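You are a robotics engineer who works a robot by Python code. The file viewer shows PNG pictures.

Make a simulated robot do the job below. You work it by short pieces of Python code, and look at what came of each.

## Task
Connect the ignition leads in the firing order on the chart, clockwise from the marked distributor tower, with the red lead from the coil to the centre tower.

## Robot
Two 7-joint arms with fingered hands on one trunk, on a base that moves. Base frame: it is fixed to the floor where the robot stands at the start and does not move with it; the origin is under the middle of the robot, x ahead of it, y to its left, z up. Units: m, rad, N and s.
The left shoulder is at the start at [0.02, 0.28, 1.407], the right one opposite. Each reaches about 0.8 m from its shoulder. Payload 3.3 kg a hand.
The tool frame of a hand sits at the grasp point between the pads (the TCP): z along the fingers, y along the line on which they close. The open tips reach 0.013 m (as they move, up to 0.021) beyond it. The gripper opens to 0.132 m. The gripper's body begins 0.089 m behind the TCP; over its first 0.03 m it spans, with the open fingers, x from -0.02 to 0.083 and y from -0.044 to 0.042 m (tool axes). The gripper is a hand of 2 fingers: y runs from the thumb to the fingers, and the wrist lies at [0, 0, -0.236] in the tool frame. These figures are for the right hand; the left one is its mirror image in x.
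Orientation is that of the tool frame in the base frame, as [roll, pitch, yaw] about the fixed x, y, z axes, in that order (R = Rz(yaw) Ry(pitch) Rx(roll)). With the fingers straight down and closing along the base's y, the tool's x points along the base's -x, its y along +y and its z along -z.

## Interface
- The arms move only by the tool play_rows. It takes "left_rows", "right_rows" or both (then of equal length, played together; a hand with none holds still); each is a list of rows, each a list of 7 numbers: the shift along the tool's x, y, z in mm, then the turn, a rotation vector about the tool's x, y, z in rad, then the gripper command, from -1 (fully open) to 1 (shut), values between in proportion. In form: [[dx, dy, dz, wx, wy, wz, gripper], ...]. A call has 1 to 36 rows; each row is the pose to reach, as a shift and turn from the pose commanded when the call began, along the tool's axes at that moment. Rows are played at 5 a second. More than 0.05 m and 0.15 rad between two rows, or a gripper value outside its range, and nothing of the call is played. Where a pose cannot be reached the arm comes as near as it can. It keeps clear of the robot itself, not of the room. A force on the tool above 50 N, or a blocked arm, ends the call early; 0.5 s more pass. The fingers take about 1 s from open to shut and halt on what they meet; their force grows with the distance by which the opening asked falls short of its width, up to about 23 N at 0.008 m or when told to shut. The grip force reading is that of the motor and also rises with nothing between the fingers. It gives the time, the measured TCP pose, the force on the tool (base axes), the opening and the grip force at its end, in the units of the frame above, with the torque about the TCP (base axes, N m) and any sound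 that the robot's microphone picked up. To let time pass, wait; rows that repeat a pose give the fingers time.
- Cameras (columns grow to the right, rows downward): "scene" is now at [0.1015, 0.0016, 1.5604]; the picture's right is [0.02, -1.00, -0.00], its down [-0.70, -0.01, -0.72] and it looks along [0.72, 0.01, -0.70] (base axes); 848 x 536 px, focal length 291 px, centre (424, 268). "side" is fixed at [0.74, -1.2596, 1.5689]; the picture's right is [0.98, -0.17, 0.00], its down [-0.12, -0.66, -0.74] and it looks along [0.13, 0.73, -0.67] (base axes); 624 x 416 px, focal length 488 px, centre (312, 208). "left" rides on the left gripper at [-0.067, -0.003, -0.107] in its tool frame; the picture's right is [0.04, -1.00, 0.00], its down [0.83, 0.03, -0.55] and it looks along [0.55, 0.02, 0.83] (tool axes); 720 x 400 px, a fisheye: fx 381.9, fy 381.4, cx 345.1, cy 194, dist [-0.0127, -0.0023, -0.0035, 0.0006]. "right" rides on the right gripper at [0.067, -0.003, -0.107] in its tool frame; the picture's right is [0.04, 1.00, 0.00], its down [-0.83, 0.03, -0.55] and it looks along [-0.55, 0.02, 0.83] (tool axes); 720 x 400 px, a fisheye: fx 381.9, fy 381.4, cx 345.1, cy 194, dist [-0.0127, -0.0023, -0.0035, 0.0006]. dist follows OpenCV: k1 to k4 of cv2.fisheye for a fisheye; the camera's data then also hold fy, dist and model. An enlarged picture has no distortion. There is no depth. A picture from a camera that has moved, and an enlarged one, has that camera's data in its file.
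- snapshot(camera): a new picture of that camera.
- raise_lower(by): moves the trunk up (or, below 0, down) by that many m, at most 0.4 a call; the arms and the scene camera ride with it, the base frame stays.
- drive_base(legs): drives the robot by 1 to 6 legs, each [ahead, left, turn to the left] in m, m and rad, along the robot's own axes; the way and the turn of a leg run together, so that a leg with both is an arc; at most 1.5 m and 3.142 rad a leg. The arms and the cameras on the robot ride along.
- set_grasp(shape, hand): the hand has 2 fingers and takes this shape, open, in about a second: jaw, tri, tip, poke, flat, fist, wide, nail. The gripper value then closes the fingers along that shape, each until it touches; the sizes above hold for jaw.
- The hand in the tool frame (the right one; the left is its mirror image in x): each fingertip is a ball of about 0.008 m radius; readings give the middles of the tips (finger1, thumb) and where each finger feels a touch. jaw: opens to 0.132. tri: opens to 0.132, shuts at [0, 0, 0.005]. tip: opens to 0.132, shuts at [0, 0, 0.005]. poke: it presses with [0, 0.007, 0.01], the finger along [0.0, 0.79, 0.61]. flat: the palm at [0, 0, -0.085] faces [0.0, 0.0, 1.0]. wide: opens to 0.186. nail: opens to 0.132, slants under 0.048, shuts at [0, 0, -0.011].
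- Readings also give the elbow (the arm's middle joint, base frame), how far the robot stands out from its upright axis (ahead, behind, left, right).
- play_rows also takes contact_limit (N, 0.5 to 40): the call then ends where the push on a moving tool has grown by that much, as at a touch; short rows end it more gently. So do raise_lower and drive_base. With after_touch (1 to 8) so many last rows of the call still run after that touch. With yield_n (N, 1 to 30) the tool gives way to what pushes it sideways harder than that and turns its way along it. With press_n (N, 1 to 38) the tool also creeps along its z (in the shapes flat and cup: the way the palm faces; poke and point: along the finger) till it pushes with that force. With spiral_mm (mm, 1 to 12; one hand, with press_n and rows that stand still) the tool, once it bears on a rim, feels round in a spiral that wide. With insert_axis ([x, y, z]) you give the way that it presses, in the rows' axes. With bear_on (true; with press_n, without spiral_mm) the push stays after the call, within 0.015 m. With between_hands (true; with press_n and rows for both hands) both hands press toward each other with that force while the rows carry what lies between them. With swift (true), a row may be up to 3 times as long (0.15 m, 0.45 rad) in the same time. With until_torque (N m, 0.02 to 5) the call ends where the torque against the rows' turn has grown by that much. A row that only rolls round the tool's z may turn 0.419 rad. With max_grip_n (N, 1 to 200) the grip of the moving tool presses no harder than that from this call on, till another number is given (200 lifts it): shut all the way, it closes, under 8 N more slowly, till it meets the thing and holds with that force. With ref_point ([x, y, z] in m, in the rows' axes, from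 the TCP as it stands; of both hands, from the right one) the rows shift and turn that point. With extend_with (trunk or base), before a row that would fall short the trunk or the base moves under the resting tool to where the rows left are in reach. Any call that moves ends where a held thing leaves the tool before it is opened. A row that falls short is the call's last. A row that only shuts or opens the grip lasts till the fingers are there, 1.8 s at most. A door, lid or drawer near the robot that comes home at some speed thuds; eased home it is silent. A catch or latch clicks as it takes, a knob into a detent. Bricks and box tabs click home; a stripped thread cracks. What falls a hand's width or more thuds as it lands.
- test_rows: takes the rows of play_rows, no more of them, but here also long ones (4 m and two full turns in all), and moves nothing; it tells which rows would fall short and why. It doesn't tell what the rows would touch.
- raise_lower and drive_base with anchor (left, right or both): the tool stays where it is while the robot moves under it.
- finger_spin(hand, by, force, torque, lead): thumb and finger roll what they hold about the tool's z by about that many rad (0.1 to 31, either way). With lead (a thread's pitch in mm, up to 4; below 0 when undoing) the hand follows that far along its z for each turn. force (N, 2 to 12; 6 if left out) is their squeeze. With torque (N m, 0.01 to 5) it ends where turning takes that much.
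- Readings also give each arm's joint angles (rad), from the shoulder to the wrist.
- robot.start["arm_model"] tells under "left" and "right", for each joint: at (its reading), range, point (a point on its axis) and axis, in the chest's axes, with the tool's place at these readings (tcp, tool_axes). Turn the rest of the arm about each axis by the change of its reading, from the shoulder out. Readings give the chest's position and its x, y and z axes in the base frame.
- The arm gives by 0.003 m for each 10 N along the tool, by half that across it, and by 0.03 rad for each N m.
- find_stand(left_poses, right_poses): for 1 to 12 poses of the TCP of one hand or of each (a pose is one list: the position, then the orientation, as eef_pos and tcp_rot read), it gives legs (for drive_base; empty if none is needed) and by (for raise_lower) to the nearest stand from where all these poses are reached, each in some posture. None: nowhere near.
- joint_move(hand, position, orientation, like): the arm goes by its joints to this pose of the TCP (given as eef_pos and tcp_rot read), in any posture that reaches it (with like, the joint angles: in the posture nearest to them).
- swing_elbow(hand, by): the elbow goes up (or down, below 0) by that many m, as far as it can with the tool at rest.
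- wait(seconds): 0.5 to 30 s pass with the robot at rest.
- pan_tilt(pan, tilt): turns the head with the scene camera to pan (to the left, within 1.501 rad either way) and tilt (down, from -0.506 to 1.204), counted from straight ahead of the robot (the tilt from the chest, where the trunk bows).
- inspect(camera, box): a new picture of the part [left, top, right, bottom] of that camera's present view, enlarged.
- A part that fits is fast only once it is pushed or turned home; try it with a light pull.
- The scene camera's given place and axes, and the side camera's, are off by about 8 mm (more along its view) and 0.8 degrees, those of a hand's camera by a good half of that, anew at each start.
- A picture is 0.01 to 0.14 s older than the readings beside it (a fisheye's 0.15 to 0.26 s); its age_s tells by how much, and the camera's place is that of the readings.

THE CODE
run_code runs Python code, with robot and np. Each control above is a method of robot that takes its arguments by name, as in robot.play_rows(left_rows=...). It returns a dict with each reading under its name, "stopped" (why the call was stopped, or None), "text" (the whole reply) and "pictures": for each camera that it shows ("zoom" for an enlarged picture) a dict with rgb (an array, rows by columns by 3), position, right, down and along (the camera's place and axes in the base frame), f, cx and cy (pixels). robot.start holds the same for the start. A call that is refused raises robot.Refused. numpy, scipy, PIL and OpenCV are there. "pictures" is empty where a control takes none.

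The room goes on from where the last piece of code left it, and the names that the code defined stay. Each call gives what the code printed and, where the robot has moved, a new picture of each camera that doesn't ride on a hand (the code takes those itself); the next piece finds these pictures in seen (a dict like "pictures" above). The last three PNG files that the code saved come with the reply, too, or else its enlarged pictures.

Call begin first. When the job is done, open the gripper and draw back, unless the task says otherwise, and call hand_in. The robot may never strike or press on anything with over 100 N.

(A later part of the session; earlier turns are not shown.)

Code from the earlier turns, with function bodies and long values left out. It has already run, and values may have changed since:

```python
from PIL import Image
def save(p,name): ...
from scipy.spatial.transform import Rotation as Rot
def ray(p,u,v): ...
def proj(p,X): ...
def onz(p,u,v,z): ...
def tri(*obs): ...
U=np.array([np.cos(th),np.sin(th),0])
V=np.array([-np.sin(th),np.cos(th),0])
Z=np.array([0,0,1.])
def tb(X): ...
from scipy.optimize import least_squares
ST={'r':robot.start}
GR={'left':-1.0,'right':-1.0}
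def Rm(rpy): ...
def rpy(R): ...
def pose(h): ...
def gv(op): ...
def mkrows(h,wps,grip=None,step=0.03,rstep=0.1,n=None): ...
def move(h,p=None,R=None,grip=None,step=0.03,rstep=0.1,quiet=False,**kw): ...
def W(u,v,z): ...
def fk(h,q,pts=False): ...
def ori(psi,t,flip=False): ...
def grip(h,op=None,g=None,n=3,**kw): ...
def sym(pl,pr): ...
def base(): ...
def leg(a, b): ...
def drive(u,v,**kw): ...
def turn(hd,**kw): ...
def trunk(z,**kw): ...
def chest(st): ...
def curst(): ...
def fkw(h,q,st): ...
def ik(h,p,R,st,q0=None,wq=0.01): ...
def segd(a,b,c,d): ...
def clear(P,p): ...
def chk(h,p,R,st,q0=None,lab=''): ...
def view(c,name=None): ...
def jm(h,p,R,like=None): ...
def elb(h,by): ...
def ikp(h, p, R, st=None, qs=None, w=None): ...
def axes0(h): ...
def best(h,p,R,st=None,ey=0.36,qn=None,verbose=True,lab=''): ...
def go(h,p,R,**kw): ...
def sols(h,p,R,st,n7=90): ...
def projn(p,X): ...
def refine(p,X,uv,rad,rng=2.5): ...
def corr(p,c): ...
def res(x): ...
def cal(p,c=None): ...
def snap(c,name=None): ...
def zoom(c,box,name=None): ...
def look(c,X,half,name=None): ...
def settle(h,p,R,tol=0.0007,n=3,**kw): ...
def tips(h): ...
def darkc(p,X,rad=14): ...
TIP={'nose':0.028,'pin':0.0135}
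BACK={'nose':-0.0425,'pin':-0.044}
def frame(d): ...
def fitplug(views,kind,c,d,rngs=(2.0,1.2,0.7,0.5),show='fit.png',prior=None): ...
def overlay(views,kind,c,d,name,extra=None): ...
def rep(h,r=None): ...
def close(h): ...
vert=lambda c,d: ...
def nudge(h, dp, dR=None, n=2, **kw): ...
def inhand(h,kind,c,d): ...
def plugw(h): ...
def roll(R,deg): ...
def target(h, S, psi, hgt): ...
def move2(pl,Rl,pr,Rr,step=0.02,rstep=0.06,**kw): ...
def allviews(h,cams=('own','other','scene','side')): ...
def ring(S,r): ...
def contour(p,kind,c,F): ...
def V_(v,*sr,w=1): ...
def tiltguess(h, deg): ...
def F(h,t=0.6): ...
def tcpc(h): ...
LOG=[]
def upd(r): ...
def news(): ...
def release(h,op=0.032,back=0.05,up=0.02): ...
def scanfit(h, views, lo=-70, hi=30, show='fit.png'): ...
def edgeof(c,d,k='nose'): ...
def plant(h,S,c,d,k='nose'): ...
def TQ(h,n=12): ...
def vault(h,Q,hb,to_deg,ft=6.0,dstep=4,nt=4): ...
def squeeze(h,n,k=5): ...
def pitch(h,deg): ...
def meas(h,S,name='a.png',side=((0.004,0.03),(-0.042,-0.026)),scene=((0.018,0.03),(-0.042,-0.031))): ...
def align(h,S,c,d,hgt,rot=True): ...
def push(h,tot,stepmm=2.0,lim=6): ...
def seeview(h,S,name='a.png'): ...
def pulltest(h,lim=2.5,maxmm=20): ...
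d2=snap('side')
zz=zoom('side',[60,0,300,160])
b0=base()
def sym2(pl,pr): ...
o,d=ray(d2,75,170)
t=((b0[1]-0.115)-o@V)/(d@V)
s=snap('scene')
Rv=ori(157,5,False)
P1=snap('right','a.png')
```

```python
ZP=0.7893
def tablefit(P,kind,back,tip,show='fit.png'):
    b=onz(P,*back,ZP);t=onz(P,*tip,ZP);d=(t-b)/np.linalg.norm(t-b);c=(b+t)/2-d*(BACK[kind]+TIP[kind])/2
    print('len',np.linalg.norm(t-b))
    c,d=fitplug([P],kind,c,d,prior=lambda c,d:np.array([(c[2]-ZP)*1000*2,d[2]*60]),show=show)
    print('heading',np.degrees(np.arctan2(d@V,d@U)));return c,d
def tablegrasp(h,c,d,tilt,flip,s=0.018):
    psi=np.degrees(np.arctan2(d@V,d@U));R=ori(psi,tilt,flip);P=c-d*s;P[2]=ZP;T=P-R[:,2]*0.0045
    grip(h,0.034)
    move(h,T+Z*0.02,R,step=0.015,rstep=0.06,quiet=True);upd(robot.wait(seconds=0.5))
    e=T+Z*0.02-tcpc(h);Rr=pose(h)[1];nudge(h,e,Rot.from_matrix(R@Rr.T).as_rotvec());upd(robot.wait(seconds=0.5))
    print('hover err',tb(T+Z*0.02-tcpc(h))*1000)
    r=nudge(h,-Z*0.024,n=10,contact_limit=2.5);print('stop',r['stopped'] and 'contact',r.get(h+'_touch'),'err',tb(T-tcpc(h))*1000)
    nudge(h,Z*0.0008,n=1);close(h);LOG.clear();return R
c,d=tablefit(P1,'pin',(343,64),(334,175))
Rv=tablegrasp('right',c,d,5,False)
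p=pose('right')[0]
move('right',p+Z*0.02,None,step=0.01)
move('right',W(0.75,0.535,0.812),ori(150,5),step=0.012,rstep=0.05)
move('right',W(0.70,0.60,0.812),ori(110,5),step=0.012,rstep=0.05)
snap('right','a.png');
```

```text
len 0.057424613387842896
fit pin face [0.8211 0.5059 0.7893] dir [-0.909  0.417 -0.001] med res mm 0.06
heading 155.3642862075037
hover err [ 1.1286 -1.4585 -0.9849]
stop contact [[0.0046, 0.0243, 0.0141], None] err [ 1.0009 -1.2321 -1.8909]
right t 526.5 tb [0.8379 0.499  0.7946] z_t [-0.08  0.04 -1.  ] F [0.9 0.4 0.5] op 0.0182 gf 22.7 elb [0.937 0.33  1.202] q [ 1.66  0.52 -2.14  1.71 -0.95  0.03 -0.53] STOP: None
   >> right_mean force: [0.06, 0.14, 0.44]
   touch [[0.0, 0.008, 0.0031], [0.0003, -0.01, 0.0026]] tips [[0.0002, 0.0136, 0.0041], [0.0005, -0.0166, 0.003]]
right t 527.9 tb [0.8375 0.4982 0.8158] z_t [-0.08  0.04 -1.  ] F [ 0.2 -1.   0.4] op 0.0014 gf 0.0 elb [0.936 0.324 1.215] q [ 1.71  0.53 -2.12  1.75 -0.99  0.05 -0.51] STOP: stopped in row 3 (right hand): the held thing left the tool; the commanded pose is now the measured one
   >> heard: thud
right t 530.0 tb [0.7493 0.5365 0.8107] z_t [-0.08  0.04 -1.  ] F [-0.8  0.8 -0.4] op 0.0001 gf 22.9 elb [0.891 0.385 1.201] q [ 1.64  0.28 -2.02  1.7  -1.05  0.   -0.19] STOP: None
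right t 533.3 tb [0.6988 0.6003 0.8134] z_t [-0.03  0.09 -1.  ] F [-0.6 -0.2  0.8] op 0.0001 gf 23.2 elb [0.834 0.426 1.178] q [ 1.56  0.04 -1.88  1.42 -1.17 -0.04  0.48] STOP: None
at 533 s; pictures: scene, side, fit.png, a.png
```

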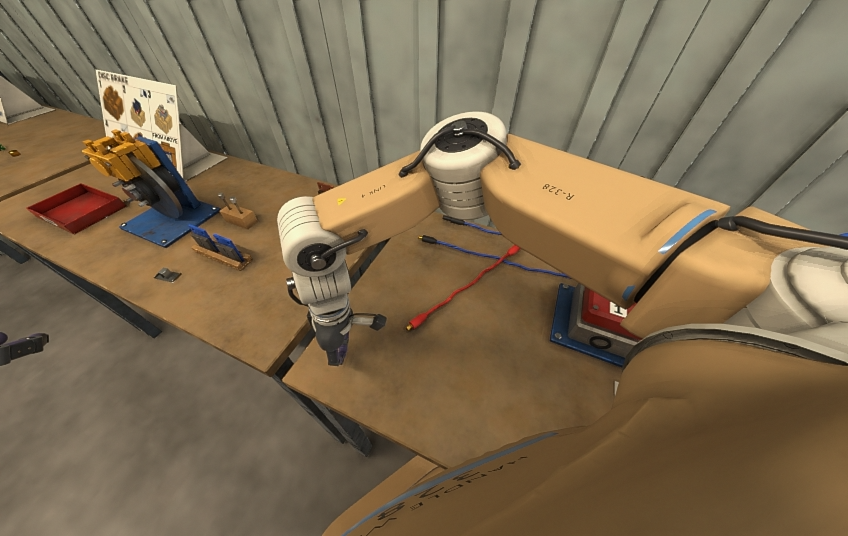

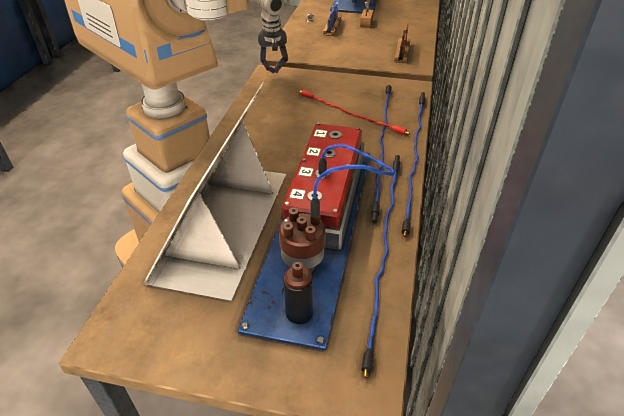

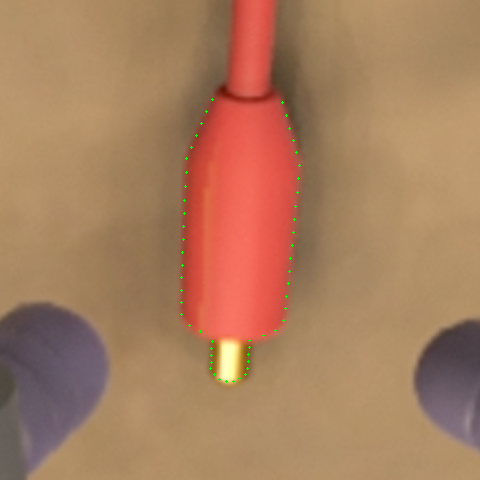

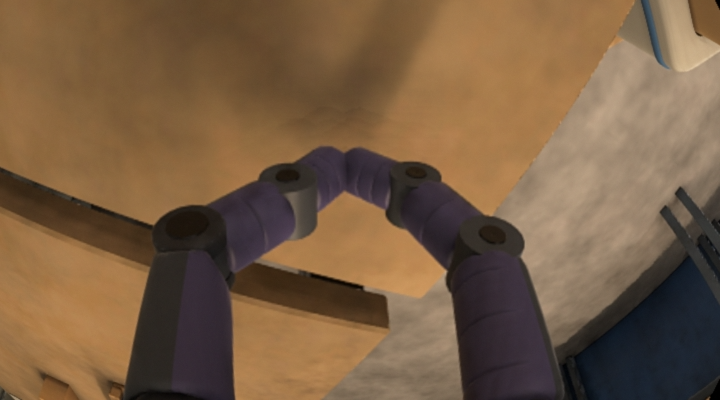

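```python
move('right',W(0.78,0.54,0.9),ori(140,10),step=0.02,grip=gv(0.04))
for psi,t,fl in ((155,45,False),(155,45,True),(155,35,False)):
    best('right',W(0.838,0.497,0.792),ori(psi,t,fl),lab=str((psi,t,fl)));best('right',W(0.70,0.6,0.8),ori(110,t,fl),lab='   put')
```

```text
right t 535.1 tb [0.7804 0.5384 0.9022] z_t [-0.13  0.11 -0.99] F [ 0.3 -0.7 -0.5] op 0.0407 gf 0.0 elb [0.923 0.337 1.251] q [ 1.82  0.48 -1.9   1.85 -1.13  0.14 -0.04] STOP: None
(155, 45, False)   best right mg 0.57 q [ 1.16  0.84 -1.62  1.29 -0.9   0.59 -1.22] elb [0.96 0.23 1.11] wr [0.99 0.43 0.96] chart [0.166, 0.203, 0.357, 0.378] fkerr 0.0010
   put   best right mg 0.56 q [ 0.31  0.41 -0.6   1.88 -0.9  -0.76 -0.72] elb [0.83 0.2  0.94] wr [0.76 0.44 0.97] chart [0.111, 0.121, 0.313, 0.358] fkerr 0.0007
(155, 45, True)   best right mg 0.55 q [ 1.15  0.84 -1.6   1.28 -0.92  0.58  1.91] elb [0.96 0.23 1.11] wr [0.99 0.43 0.96] chart [0.166, 0.202, 0.358, 0.378] fkerr 0.0008
   put   best right mg 0.55 q [ 0.29  0.39 -0.58  1.88 -0.92 -0.77  2.41] elb [0.82 0.2  0.94] wr [0.76 0.44 0.97] chart [0.112, 0.12, 0.313, 0.358] fkerr 0.0002
(155, 35, False)   best right mg 0.57 q [ 1.43  0.82 -2.    1.49 -0.69  0.46 -0.95] elb [0.96 0.25 1.16] wr [0.96 0.44 0.99] chart [0.19, 0.237, 0.354, 0.376] fkerr 0.0011
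   put   best right mg 0.55 q [ 1.4   0.47 -2.01  1.89 -0.49 -0.52  0.22] elb [0.92 0.34 1.14] wr [0.75 0.47 0.99] chart [0.216, 0.283, 0.374, 0.391] fkerr 0.0012
at 535 s; pictures: scene, side
```

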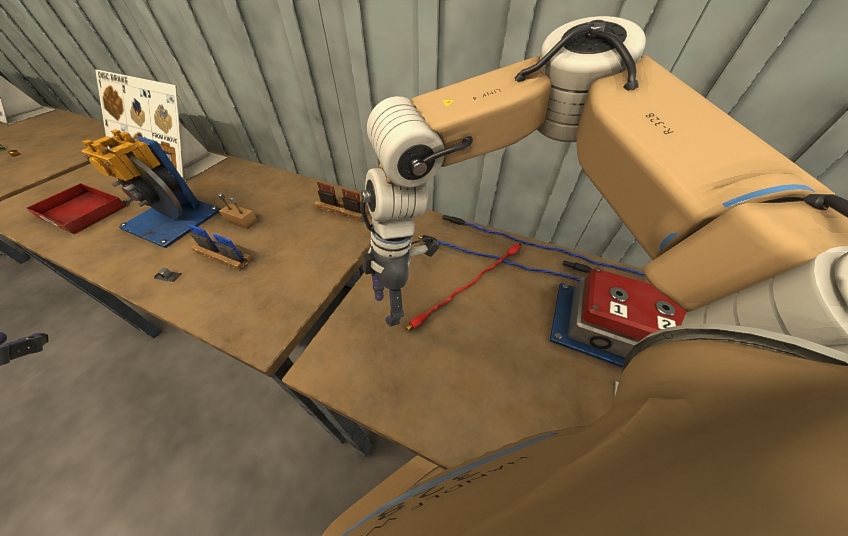

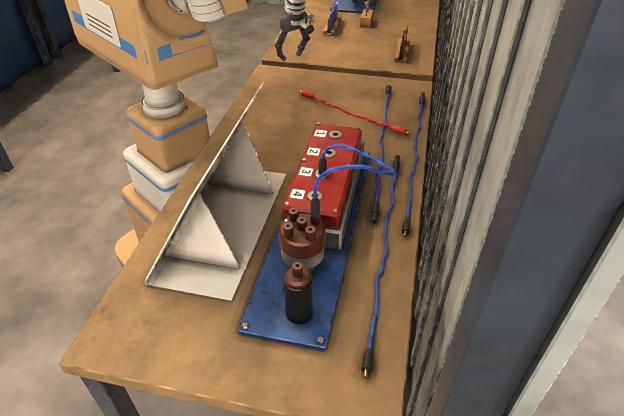

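```python
go('right',W(0.85,0.49,0.96),ori(155,50,True),qn=[1.15,0.84,-1.6,1.28,-0.92,0.58,1.91])
move('right',W(0.842,0.496,0.84),ori(155,50,True),step=0.02)
upd(robot.wait(seconds=0.5));P1=snap('right','a.png');news()
```

```text
best right mg 0.56 q [ 1.68  1.04 -1.85  1.59 -0.91  0.82  2.21] elb [0.98 0.19 1.21] wr [1.01 0.41 1.11] chart [0.196, 0.247, 0.369, 0.373] fkerr 0.0008
right t 537.8 tb [0.8505 0.4893 0.9605] z_t [-0.7   0.32 -0.64] F [-0.5  0.4  0.7] op 0.0408 gf 0.0 elb [0.984 0.185 1.202] q [ 1.66  1.06 -1.76  1.61 -0.96  0.79  2.21] STOP: None
right t 539.7 tb [0.8435 0.4962 0.8397] z_t [-0.69  0.32 -0.64] F [-0.2 -0.2  0.6] op 0.0408 gf 0.1 elb [0.976 0.216 1.141] q [ 1.35  0.93 -1.79  1.42 -0.76  0.72  2.07] STOP: None
   NEWS (527.9, 'heard: thud')
   NEWS (527.9, 'stopped in row 3 (right hand): the held thing left the tool; the commanded pose is now the measured one')
at 540 s; pictures: scene, side, a.png
```

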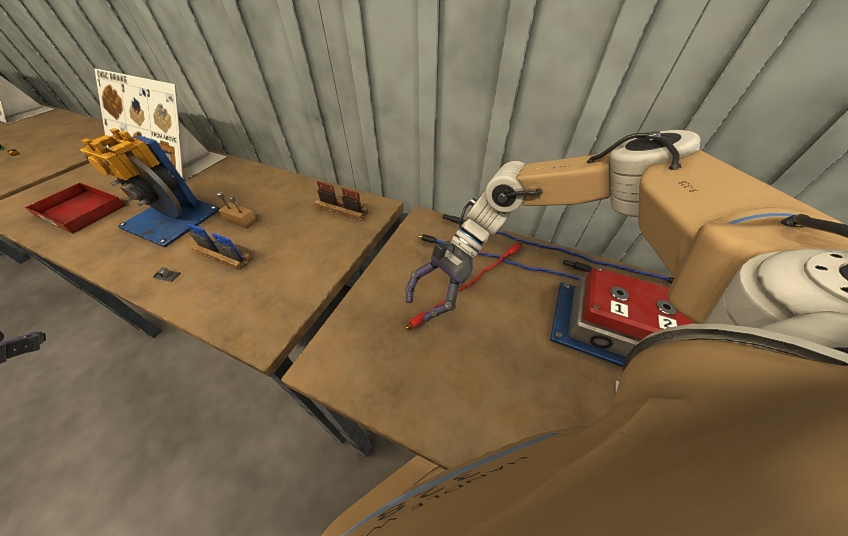

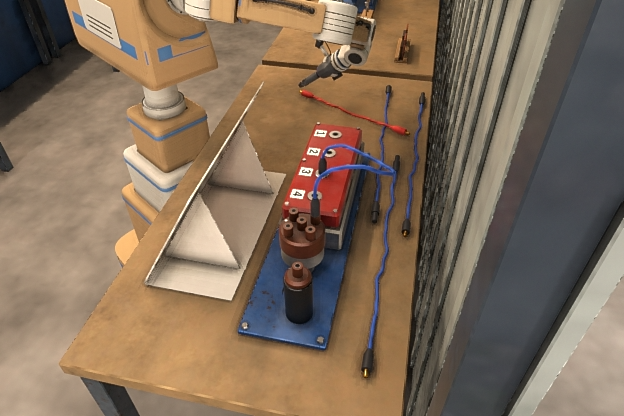

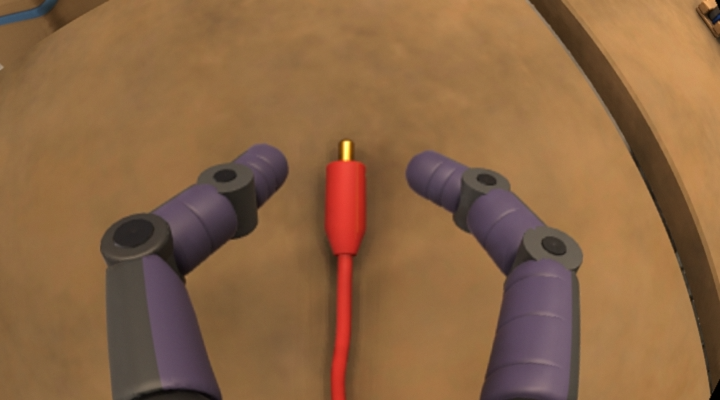

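```python
_upd0=upd
def upd(r):
    _upd0(r)
    if r.get('stopped') and 'left the tool' in r['stopped']: raise Exception('DROPPED: '+r['stopped'])
    return r
def close(h,n=200):
    g0=GR[h];g1=gv(0.016)
    rows=[[0,0,0,0,0,0,float(g)] for g in np.linspace(g0,g1,6)[1:]]+[[0,0,0,0,0,0,1.0]]*4
    GR[h]=1.0;r=upd(robot.play_rows(**{h+'_rows':rows},max_grip_n=n));rep(h);print('   touch',r.get(h+'_touch'),'tips',r[h+'_fingertips'])
def tablegrasp(h,c,d,tilt,flip,s=0.018,n=200):
    psi=np.degrees(np.arctan2(d@V,d@U));R=ori(psi,tilt,flip);P=c-d*s;P[2]=ZP;T=P-R[:,2]*0.0045
    grip(h,0.034)
    move(h,T+Z*0.02,R,step=0.015,rstep=0.06,quiet=True);upd(robot.wait(seconds=0.5))
    e=T+Z*0.02-tcpc(h);Rr=pose(h)[1];nudge(h,e,Rot.from_matrix(R@Rr.T).as_rotvec());upd(robot.wait(seconds=0.5))
    print('hover err',tb(T+Z*0.02-tcpc(h))*1000)
    r=nudge(h,-Z*0.024,n=10,contact_limit=2.5);print('stop',r['stopped'] and 'contact',r.get(h+'_touch'),'err',tb(T-tcpc(h))*1000)
    close(h,n);LOG.clear();return R
c,d=tablefit(P1,'pin',(345,254),(346.5,140))
Rv=tablegrasp('right',c,d,50,True,n=14)
nudge('right',Z*0.006,n=3);snap('right','b.png')
move('right',W(0.75,0.535,0.799),ori(150,50,True),step=0.012,rstep=0.05)
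move('right',W(0.70,0.595,0.799),ori(112,45,True),step=0.012,rstep=0.05)
snap('right','a.png');news()
```

```text
len 0.055770620347422126
fit pin face [0.8228 0.5072 0.7893] dir [-0.909  0.416 -0.002] med res mm 0.04
heading 155.43531051639312
hover err [-0.0202 -0.0541 -1.476 ]
stop contact [[-0.0059, 0.0238, 0.0159], None] err [-0.3453 -0.2507 -0.58  ]
Traceback (most recent call last):
  File "code73", line 20, in <module>
    Rv=tablegrasp('right',c,d,50,True,n=14)
  File "code73", line 18, in tablegrasp
    close(h,n);LOG.clear();return R
    ~~~~~^^^^^
  File "code73", line 10, in close
    GR[h]=1.0;r=upd(robot.play_rows(**{h+'_rows':rows},max_grip_n=n));rep(h);print('   touch',r.get(h+'_touch'),'tips',r[h+'_fingertips'])
                ~~~^^^^^^^^^^^^^^^^^^^^^^^^^^^^^^^^^^^^^^^^^^^^^^^^^^
  File "code73", line 5, in upd
    if r.get('stopped') and 'left the tool' in r['stopped']: raise Exception('DROPPED: '+r['stopped'])
                                                             ^^^^^^^^^^^^^^^^^^^^^^^^^^^^^^^^^^^^^^^^^
Exception: DROPPED: stopped in row 2 (right hand): the held thing left the tool; the commanded pose is now the measured one
at 547 s; pictures: scene, side, fit.png
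```

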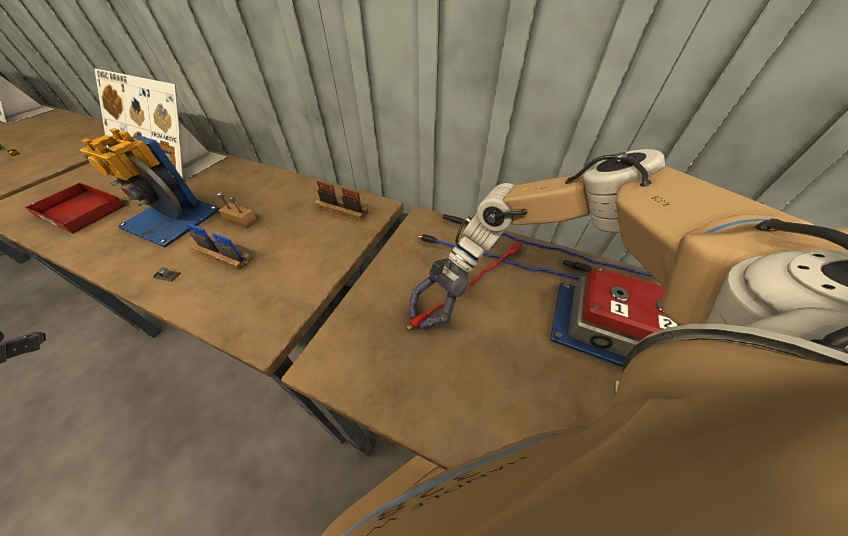

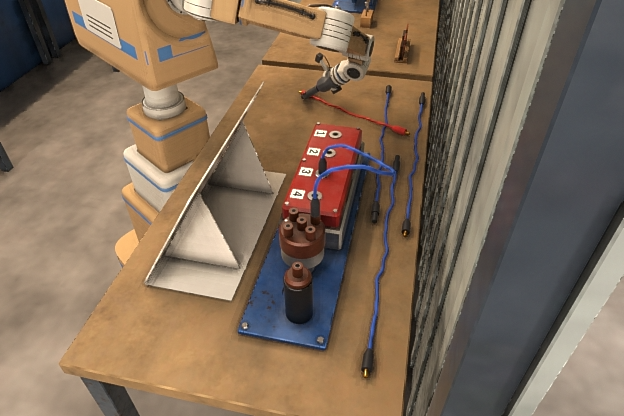

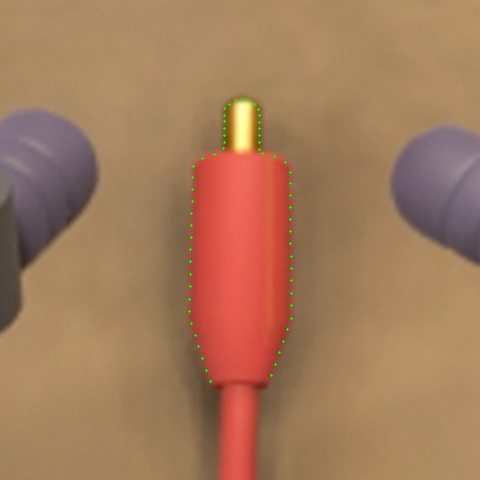

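```python
rep('right');news();a=snap('right')
GR['right']=gv(ST['r']['right_opening'])
close('right',14);b=snap('right')
Image.fromarray(np.hstack([a['rgb'],b['rgb']])).save('a.png');news()
```

```text
right t 547.3 tb [0.8413 0.4991 0.7931] z_t [-0.69  0.32 -0.64] F [0.6 0.5 0. ] op 0.024 gf 8.0 elb [0.966 0.236 1.117] q [ 1.25  0.84 -1.81  1.27 -0.7   0.74  1.99] STOP: stopped in row 2 (right hand): the held thing left the tool; the commanded pose is now the measured one
   >> right_mean force: [-0.02, -0.34, 0.65]
   NEWS (546.2, "stopped in row 10 (right hand): the force on the tool changed by as much as was asked; the commanded pose now lies on the row's line, as far along as the tool got")
   NEWS (547.3, 'stopped in row 2 (right hand): the held thing left the tool; the commanded pose is now the measured one')
right t 549.3 tb [0.8413 0.4991 0.7931] z_t [-0.69  0.32 -0.64] F [-0.3  0.1  0.3] op 0.0184 gf 14.6 elb [0.966 0.236 1.117] q [ 1.25  0.84 -1.81  1.27 -0.7   0.74  1.99] STOP: None
   >> right_mean force: [0.09, 0.15, 0.23]
   touch [[0.0, 0.0078, 0.0038], [-0.0002, -0.0101, 0.0043]] tips [[0.0002, 0.0124, 0.0041], [0.0007, -0.0153, 0.004]]
at 549 s; pictures: scene, side, a.png
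```

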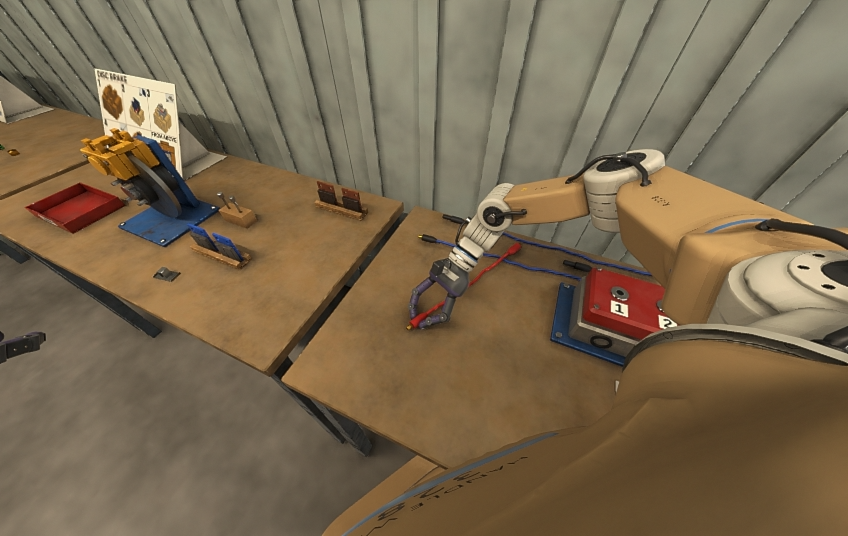

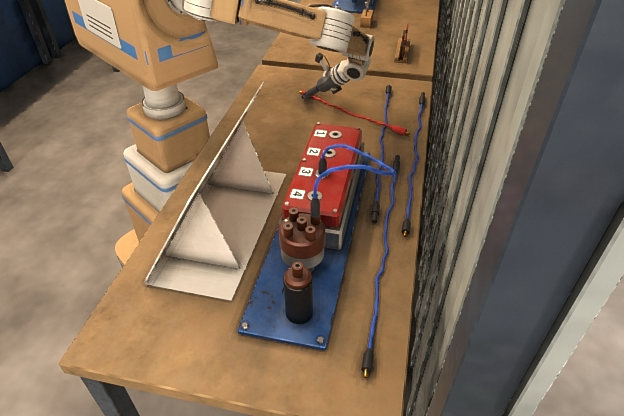

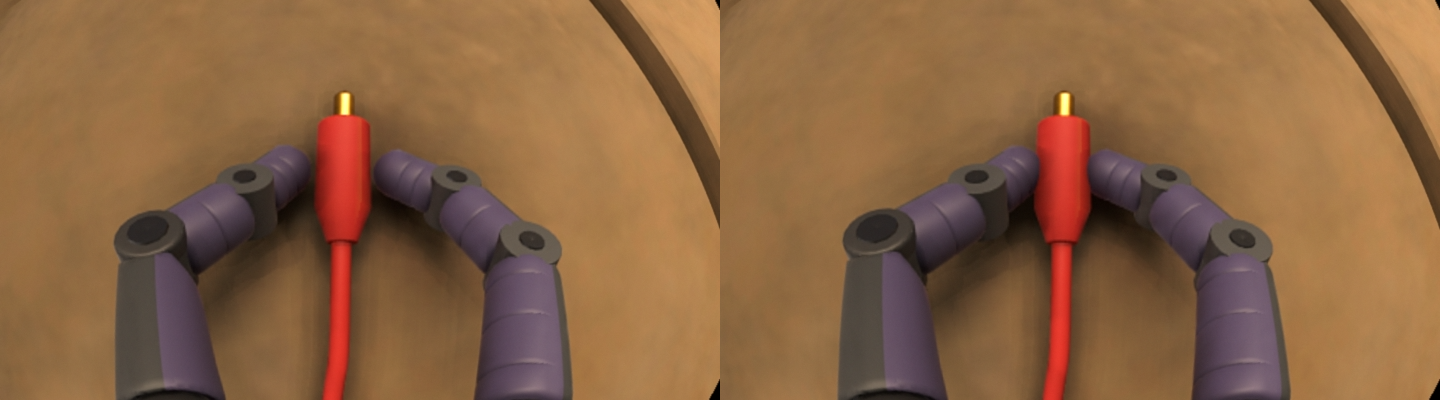

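```python
nudge('right',Z*0.005,n=3)
move('right',W(0.75,0.535,0.799),ori(150,50,True),step=0.012,rstep=0.05)
move('right',W(0.70,0.595,0.799),ori(115,45,True),step=0.012,rstep=0.05)
nudge('right',-Z*0.008,n=5,contact_limit=2.5)
grip('right',0.035,n=6)
nudge('right',Z*0.08,n=5);rep('right');LOG.clear()
snap('right','a.png');
```

```text
right t 552.6 tb [0.7487 0.5349 0.7973] z_t [-0.66  0.38 -0.64] F [ 0.4 -0.6  0. ] op 0.0184 gf 13.5 elb [0.957 0.233 1.093] q [ 1.12  0.82 -1.64  1.58 -0.61  0.37  2.26] STOP: None
right t 555.6 tb [0.7021 0.5964 0.7999] z_t [-0.29  0.64 -0.71] F [ 1.1 -0.2  0.7] op 0.0182 gf 13.7 elb [0.934 0.253 1.053] q [ 0.96  0.69 -1.55  1.92 -0.42 -0.52  2.8 ] STOP: None
right t 560.6 tb [0.7022 0.5954 0.8728] z_t [-0.3   0.64 -0.71] F [-0.8 -0.2 -0.1] op 0.0364 gf 0.0 elb [0.927 0.249 1.043] q [ 0.87  0.66 -1.1   2.09 -0.92 -0.59  3.01] STOP: None
at 561 s; pictures: scene, side, a.png
```

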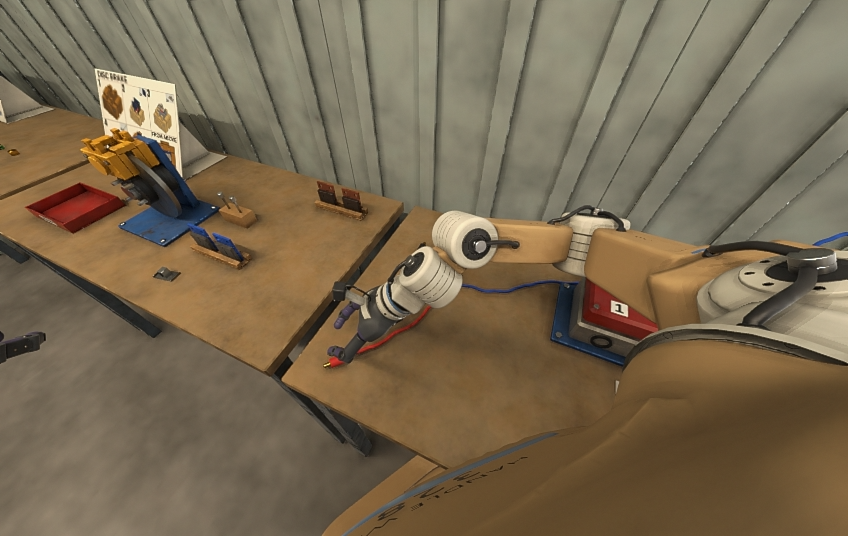

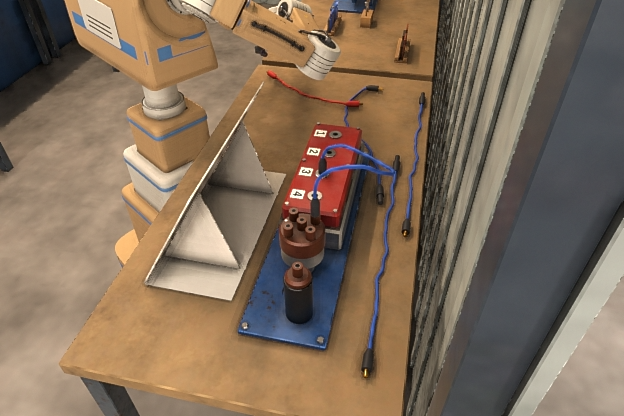

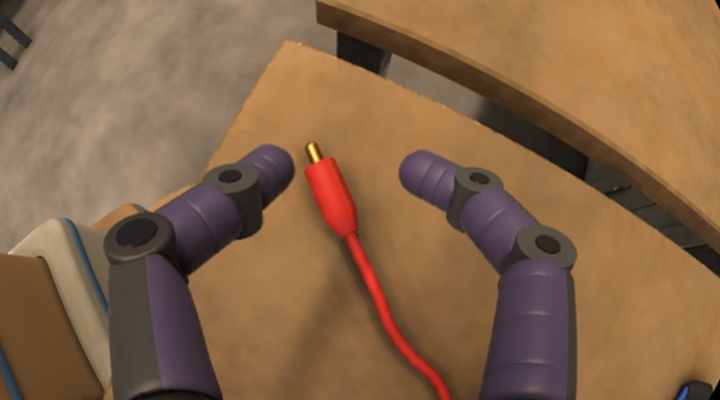

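```python
go('right',W(0.95,0.55,1.05),ori(80,55,True),qn=[1.3,0.8,-1.5,1.4,-0.9,0.3,2.0])
upd(robot.wait(seconds=0.5));P1=snap('right','a.png')
PD=zoom('side',[250,50,440,180],'b.png');PS=look('scene',W(0.98,0.45,0.79),70,'c.png')
```

```text
best right mg 0.26 q [ 1.44  1.29 -1.23  2.2  -0.9  -0.36 -2.75] elb [0.97 0.12 1.19] wr [0.92 0.36 1.19] chart [0.172, 0.212, 0.312, 0.323] fkerr 0.0005
right t 566.0 tb [0.95   0.5506 1.05  ] z_t [ 0.14  0.8  -0.58] F [-0.7  0.   0.2] op 0.0364 gf 0.0 elb [0.979 0.12  1.182] q [ 1.38  1.28 -1.12  2.23 -0.95 -0.38 -2.72] STOP: None
at 566 s; pictures: scene, side, a.png, b.png, c.png
```

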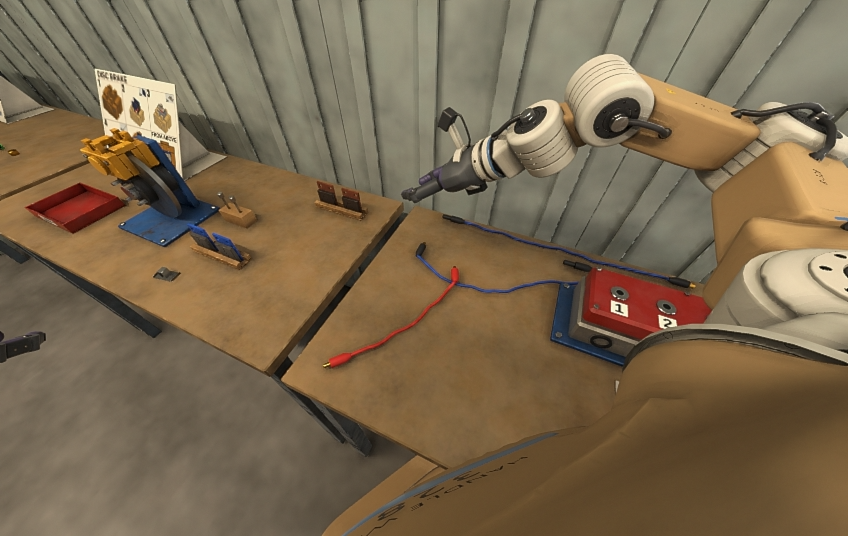

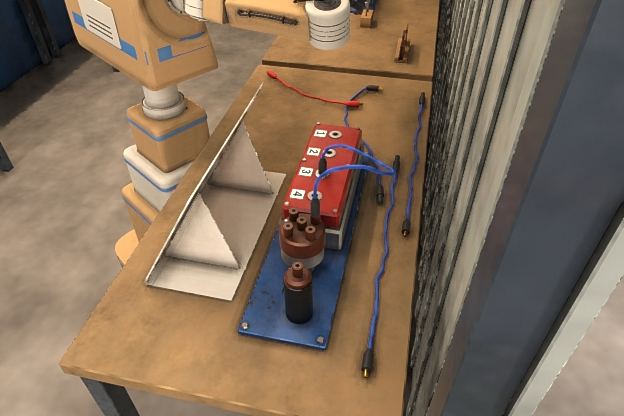

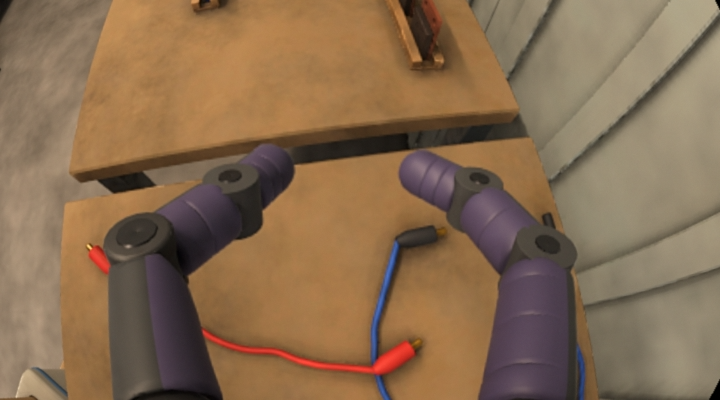

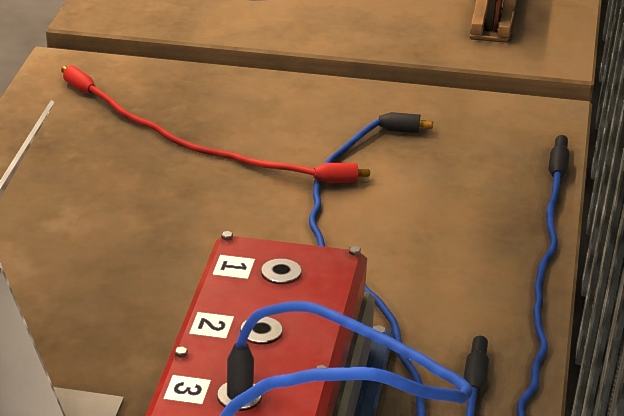

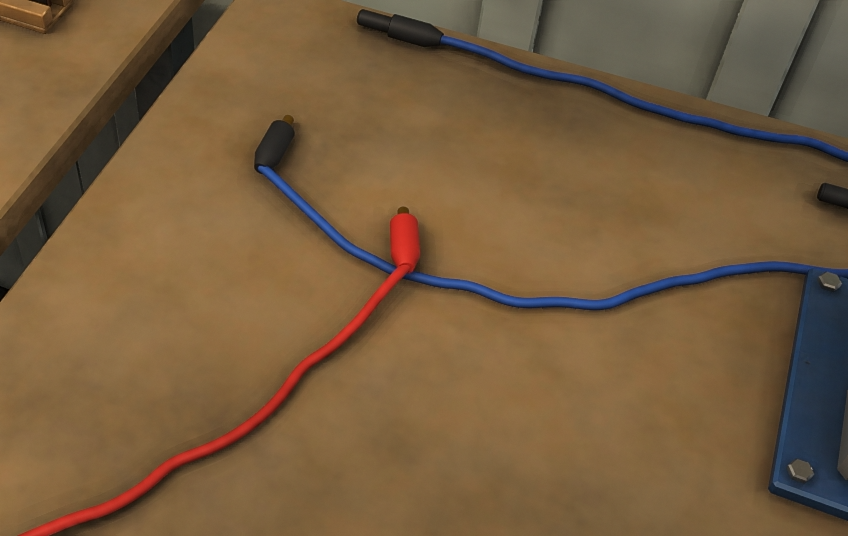

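```python
cR,dR=tablefit(PS,'pin',(406,268),(403,209),show='a.png')
cA,dA=tablefit(PS,'pin',(262,165),(289,118),show='b.png')
cR,dR=fitplug([PS,PD,P1],'pin',cR,dR,rngs=(4,3,2,1,.7),show='a.png');cA,dA=fitplug([PS,PD,P1],'pin',cA,dA,rngs=(4,3,2,1,.7),show='b.png')
hdg=lambda d:np.degrees(np.arctan2(d@V,d@U))
for st in (curst(),[0.44,0.30,40,1.17],[0.44,0.33,45,1.15]):
    for n,(c,d) in dict(R=(cR,dR),A=(cA,dA)).items():
        best('right',c-d*0.02+Z*0.003,ori(hdg(d),55,True),st,lab=n+str(np.round(st,2)))
```

```text
len 0.05124255120554262
fit pin face [1.011  0.4761 0.7893] dir [ 0.925  0.379 -0.043] med res mm 0.09
heading 22.268870395540546
len 0.051427805192274474
fit pin face [1.0589 0.5873 0.7893] dir [0.999 0.049 0.002] med res mm 0.06
heading 2.808898975069331
fit pin face [1.0105 0.476  0.7898] dir [ 0.925  0.37  -0.086] med res mm 0.19
fit pin face [1.0589 0.5874 0.7896] dir [0.999 0.053 0.001] med res mm 0.16
R[ 0.44  0.3  58.13  1.2 ]   best right mg 0.46 q [ 0.92  0.85 -1.74  1.9  -0.11 -1.54 -2.51] elb [0.94 0.2  1.06] wr [0.81 0.4  0.93] chart [0.132, 0.161, 0.269, 0.311] fkerr 0.0009
A[ 0.44  0.3  58.13  1.2 ]   best right mg 0.55 q [ 0.94  0.31 -1.27  1.   -0.45 -1.46 -2.45] elb [0.86 0.33 1.03] wr [0.85 0.58 0.93] chart [0.196, 0.248, 0.439, 0.492] fkerr 0.0010
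R[ 0.44  0.3  40.    1.17]   best right mg 0.57 q [ 0.72  0.41 -1.45  1.59  0.9  -1.33  2.38] elb [0.84 0.15 0.96] wr [0.81 0.4  0.93] chart [0.056, 0.07, 0.249, 0.311] fkerr 0.0008
A[ 0.44  0.3  40.    1.17]   no solution
R[ 0.44  0.33 45.    1.15]   best right mg 0.49 q [ 0.86  0.66 -1.28  1.87 -0.94 -1.52 -2.21] elb [0.9  0.17 0.99] wr [0.81 0.4  0.93] chart [0.08, 0.112, 0.284, 0.311] fkerr 0.0008
A[ 0.44  0.33 45.    1.15]   best right mg 0.51 q [ 1.06  0.11 -1.31  0.92 -0.56 -1.42 -2.48] elb [0.84 0.33 1.01] wr [0.85 0.58 0.93] chart [0.184, 0.241, 0.438, 0.492] fkerr 0.0010
at 566 s; pictures: a.png, b.png
```

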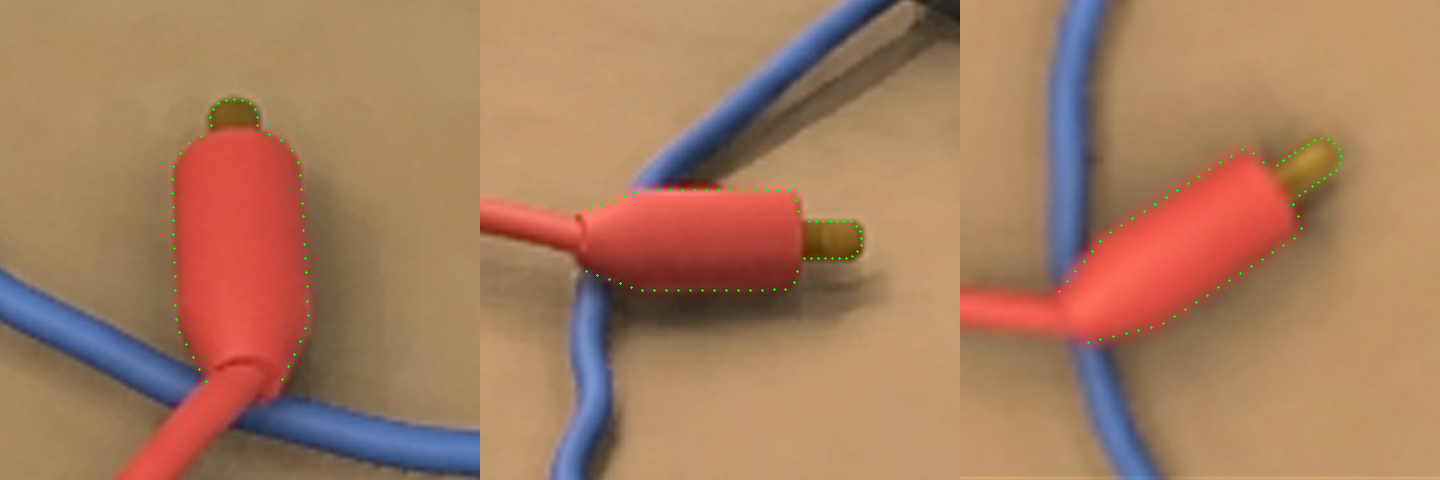

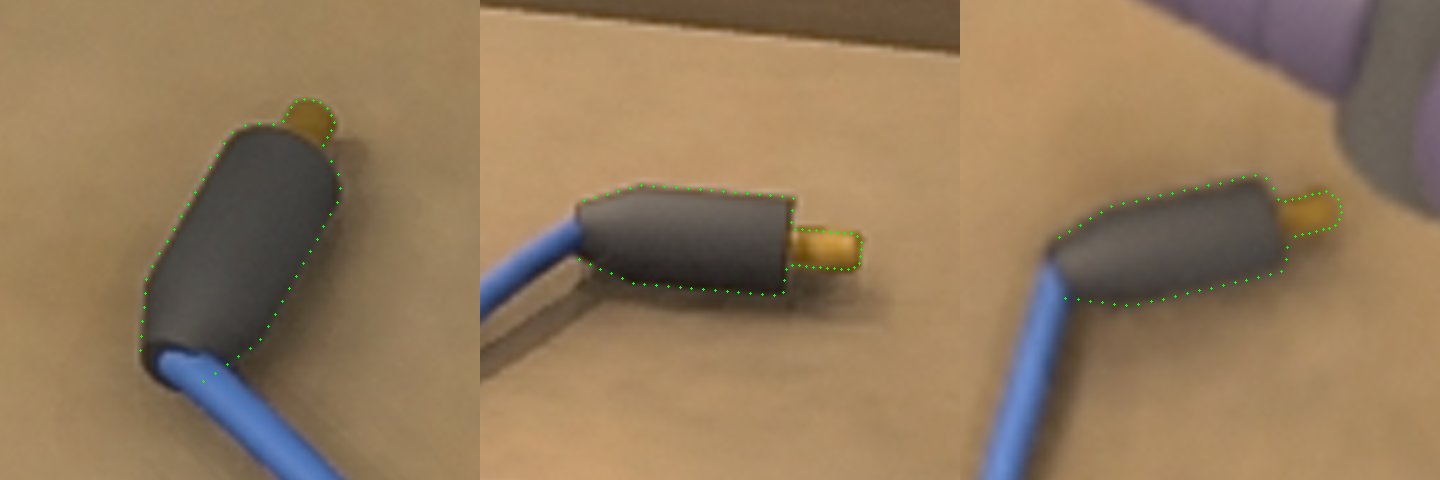

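```python
def tablegrasp(h,c,d,tilt,flip,s=0.018,n=200):
    psi=np.degrees(np.arctan2(d@V,d@U));R=ori(psi,tilt,flip);P=c-d*s;P[2]=ZP;T=P-R[:,2]*0.0045
    grip(h,0.034)
    move(h,T+Z*0.02,R,step=0.015,rstep=0.06,quiet=True);upd(robot.wait(seconds=0.5))
    e=T+Z*0.02-tcpc(h);Rr=pose(h)[1];nudge(h,e,Rot.from_matrix(R@Rr.T).as_rotvec());upd(robot.wait(seconds=0.5))
    print('hover err',tb(T+Z*0.02-tcpc(h))*1000)
    r=nudge(h,-Z*0.024,n=10,contact_limit=2.5);print('stop',r['stopped'] and 'contact',r.get(h+'_touch'),'err',tb(T-tcpc(h))*1000)
    try: close(h,n)
    except Exception as ex:
        print(ex);GR[h]=gv(ST['r'][h+'_opening']);close(h,n)
    LOG.clear();return R
R=ori(22,45,True);P=cR-dR*0.018
go('right',P+Z*0.14,R,qn=[0.92,0.85,-1.74,1.9,-0.11,-1.54,-2.51])
move('right',P+Z*0.05,R,step=0.015)
upd(robot.wait(seconds=0.5));P1=snap('right','a.png')
c,d=fitplug([P1],'pin',cR,dR,rngs=(4,3,2,1,.7),prior=lambda c,d:np.array([(c[2]-ZP)*1000*2,(d[2]+0.08)*60]))
```

```text
best right mg 0.11 q [ 0.81  0.91 -1.27  2.2   0.9  -1.89  2.41] elb [0.95 0.18 1.06] wr [0.84 0.41 1.1 ] chart [0.122, 0.148, 0.268, 0.327] fkerr 0.0007
right t 571.5 tb [0.9936 0.4686 0.9311] z_t [ 0.66  0.26 -0.71] F [-0.7  0.  -0.2] op 0.0364 gf 0.0 elb [0.947 0.18  1.064] q [ 0.8   0.91 -1.23  2.23  0.82 -1.9   2.48] STOP: None
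right t 573.2 tb [0.995  0.4709 0.8408] z_t [ 0.66  0.27 -0.7 ] F [0.4 0.7 0.2] op 0.0364 gf 0.1 elb [0.932 0.169 1.027] q [ 0.63  0.86 -1.3   2.04  0.85 -1.62  2.56] STOP: None
fit pin face [1.0096 0.476  0.7904] dir [ 0.922  0.378 -0.081] med res mm 0.18
at 574 s; pictures: scene, side, a.png, fit.png
```

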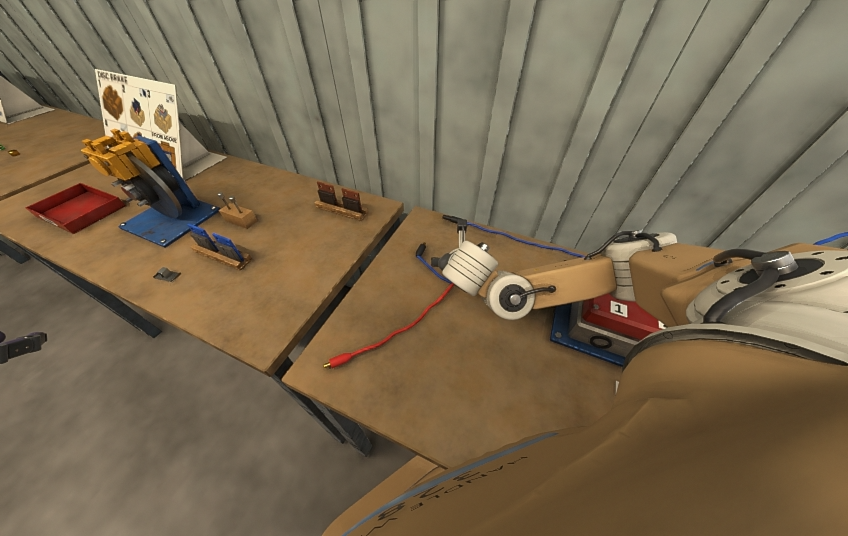

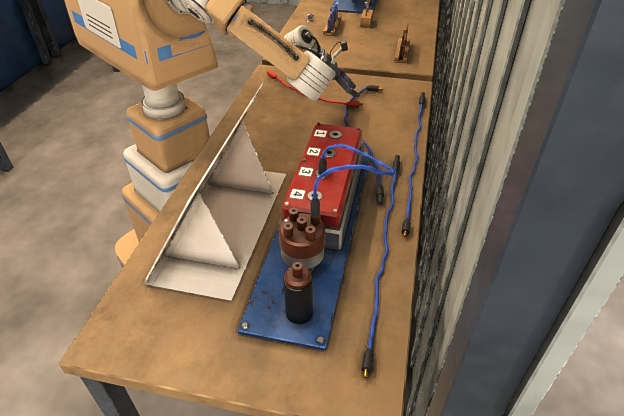

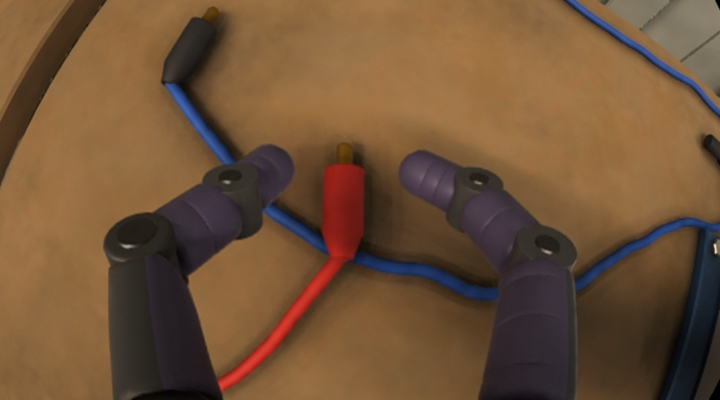

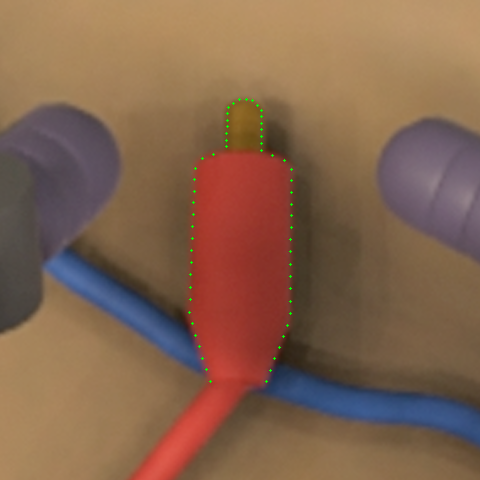

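```python
tablegrasp('right',c,d,45,True,s=0.014,n=14)
nudge('right',Z*0.025,n=5);snap('right','b.png')
move('right',W(0.90,0.53,0.815),ori(25,45,True),step=0.012,rstep=0.05)
move('right',W(0.87,0.55,0.80),ori(25,45,True),step=0.01,rstep=0.05)
nudge('right',-Z*0.01,n=5,contact_limit=2.5)
grip('right',0.035,n=6)
nudge('right',Z*0.06,n=5);rep('right');LOG.clear()
snap('right','a.png');
```

```text
hover err [-0.3921 -1.4318  1.1441]
stop contact None err [-1.0752 -1.6147 -2.1559]
right t 581.8 tb [0.9952 0.4719 0.7948] z_t [ 0.66  0.27 -0.71] F [0.3 0.3 0.6] op 0.0189 gf 13.8 elb [0.905 0.166 0.998] q [ 0.49  0.77 -1.22  1.88  0.88 -1.47  2.5 ] STOP: None
   >> right_mean force: [0.1, -0.14, -0.28]
   touch [[-0.0001, 0.008, 0.0032], [0.0, -0.0093, 0.0044]] tips [[0.0, 0.014, 0.0037], [-0.0004, -0.0157, 0.0029]]
right t 585.8 tb [0.8983 0.5298 0.8174] z_t [ 0.64  0.3  -0.71] F [ 0.6  0.7 -0.8] op 0.0188 gf 14.1 elb [0.91  0.263 1.026] q [ 0.89  0.58 -1.69  1.92  0.72 -1.77  2.92] STOP: None
right t 587.0 tb [0.8701 0.5495 0.7982] z_t [ 0.64  0.3  -0.71] F [-0.3 -0.7 -1. ] op 0.0188 gf 13.8 elb [0.886 0.289 1.014] q [ 0.87  0.46 -1.71  1.79  0.7  -1.77  2.96] STOP: None
right t 592.2 tb [0.8706 0.5506 0.8529] z_t [ 0.64  0.3  -0.71] F [ 0.2 -0.5  0.8] op 0.0363 gf 0.1 elb [0.899 0.3   1.04 ] q [ 0.98  0.48 -1.69  1.94  0.72 -1.92  2.91] STOP: None
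at 592 s; pictures: scene, side, b.png, a.png
```

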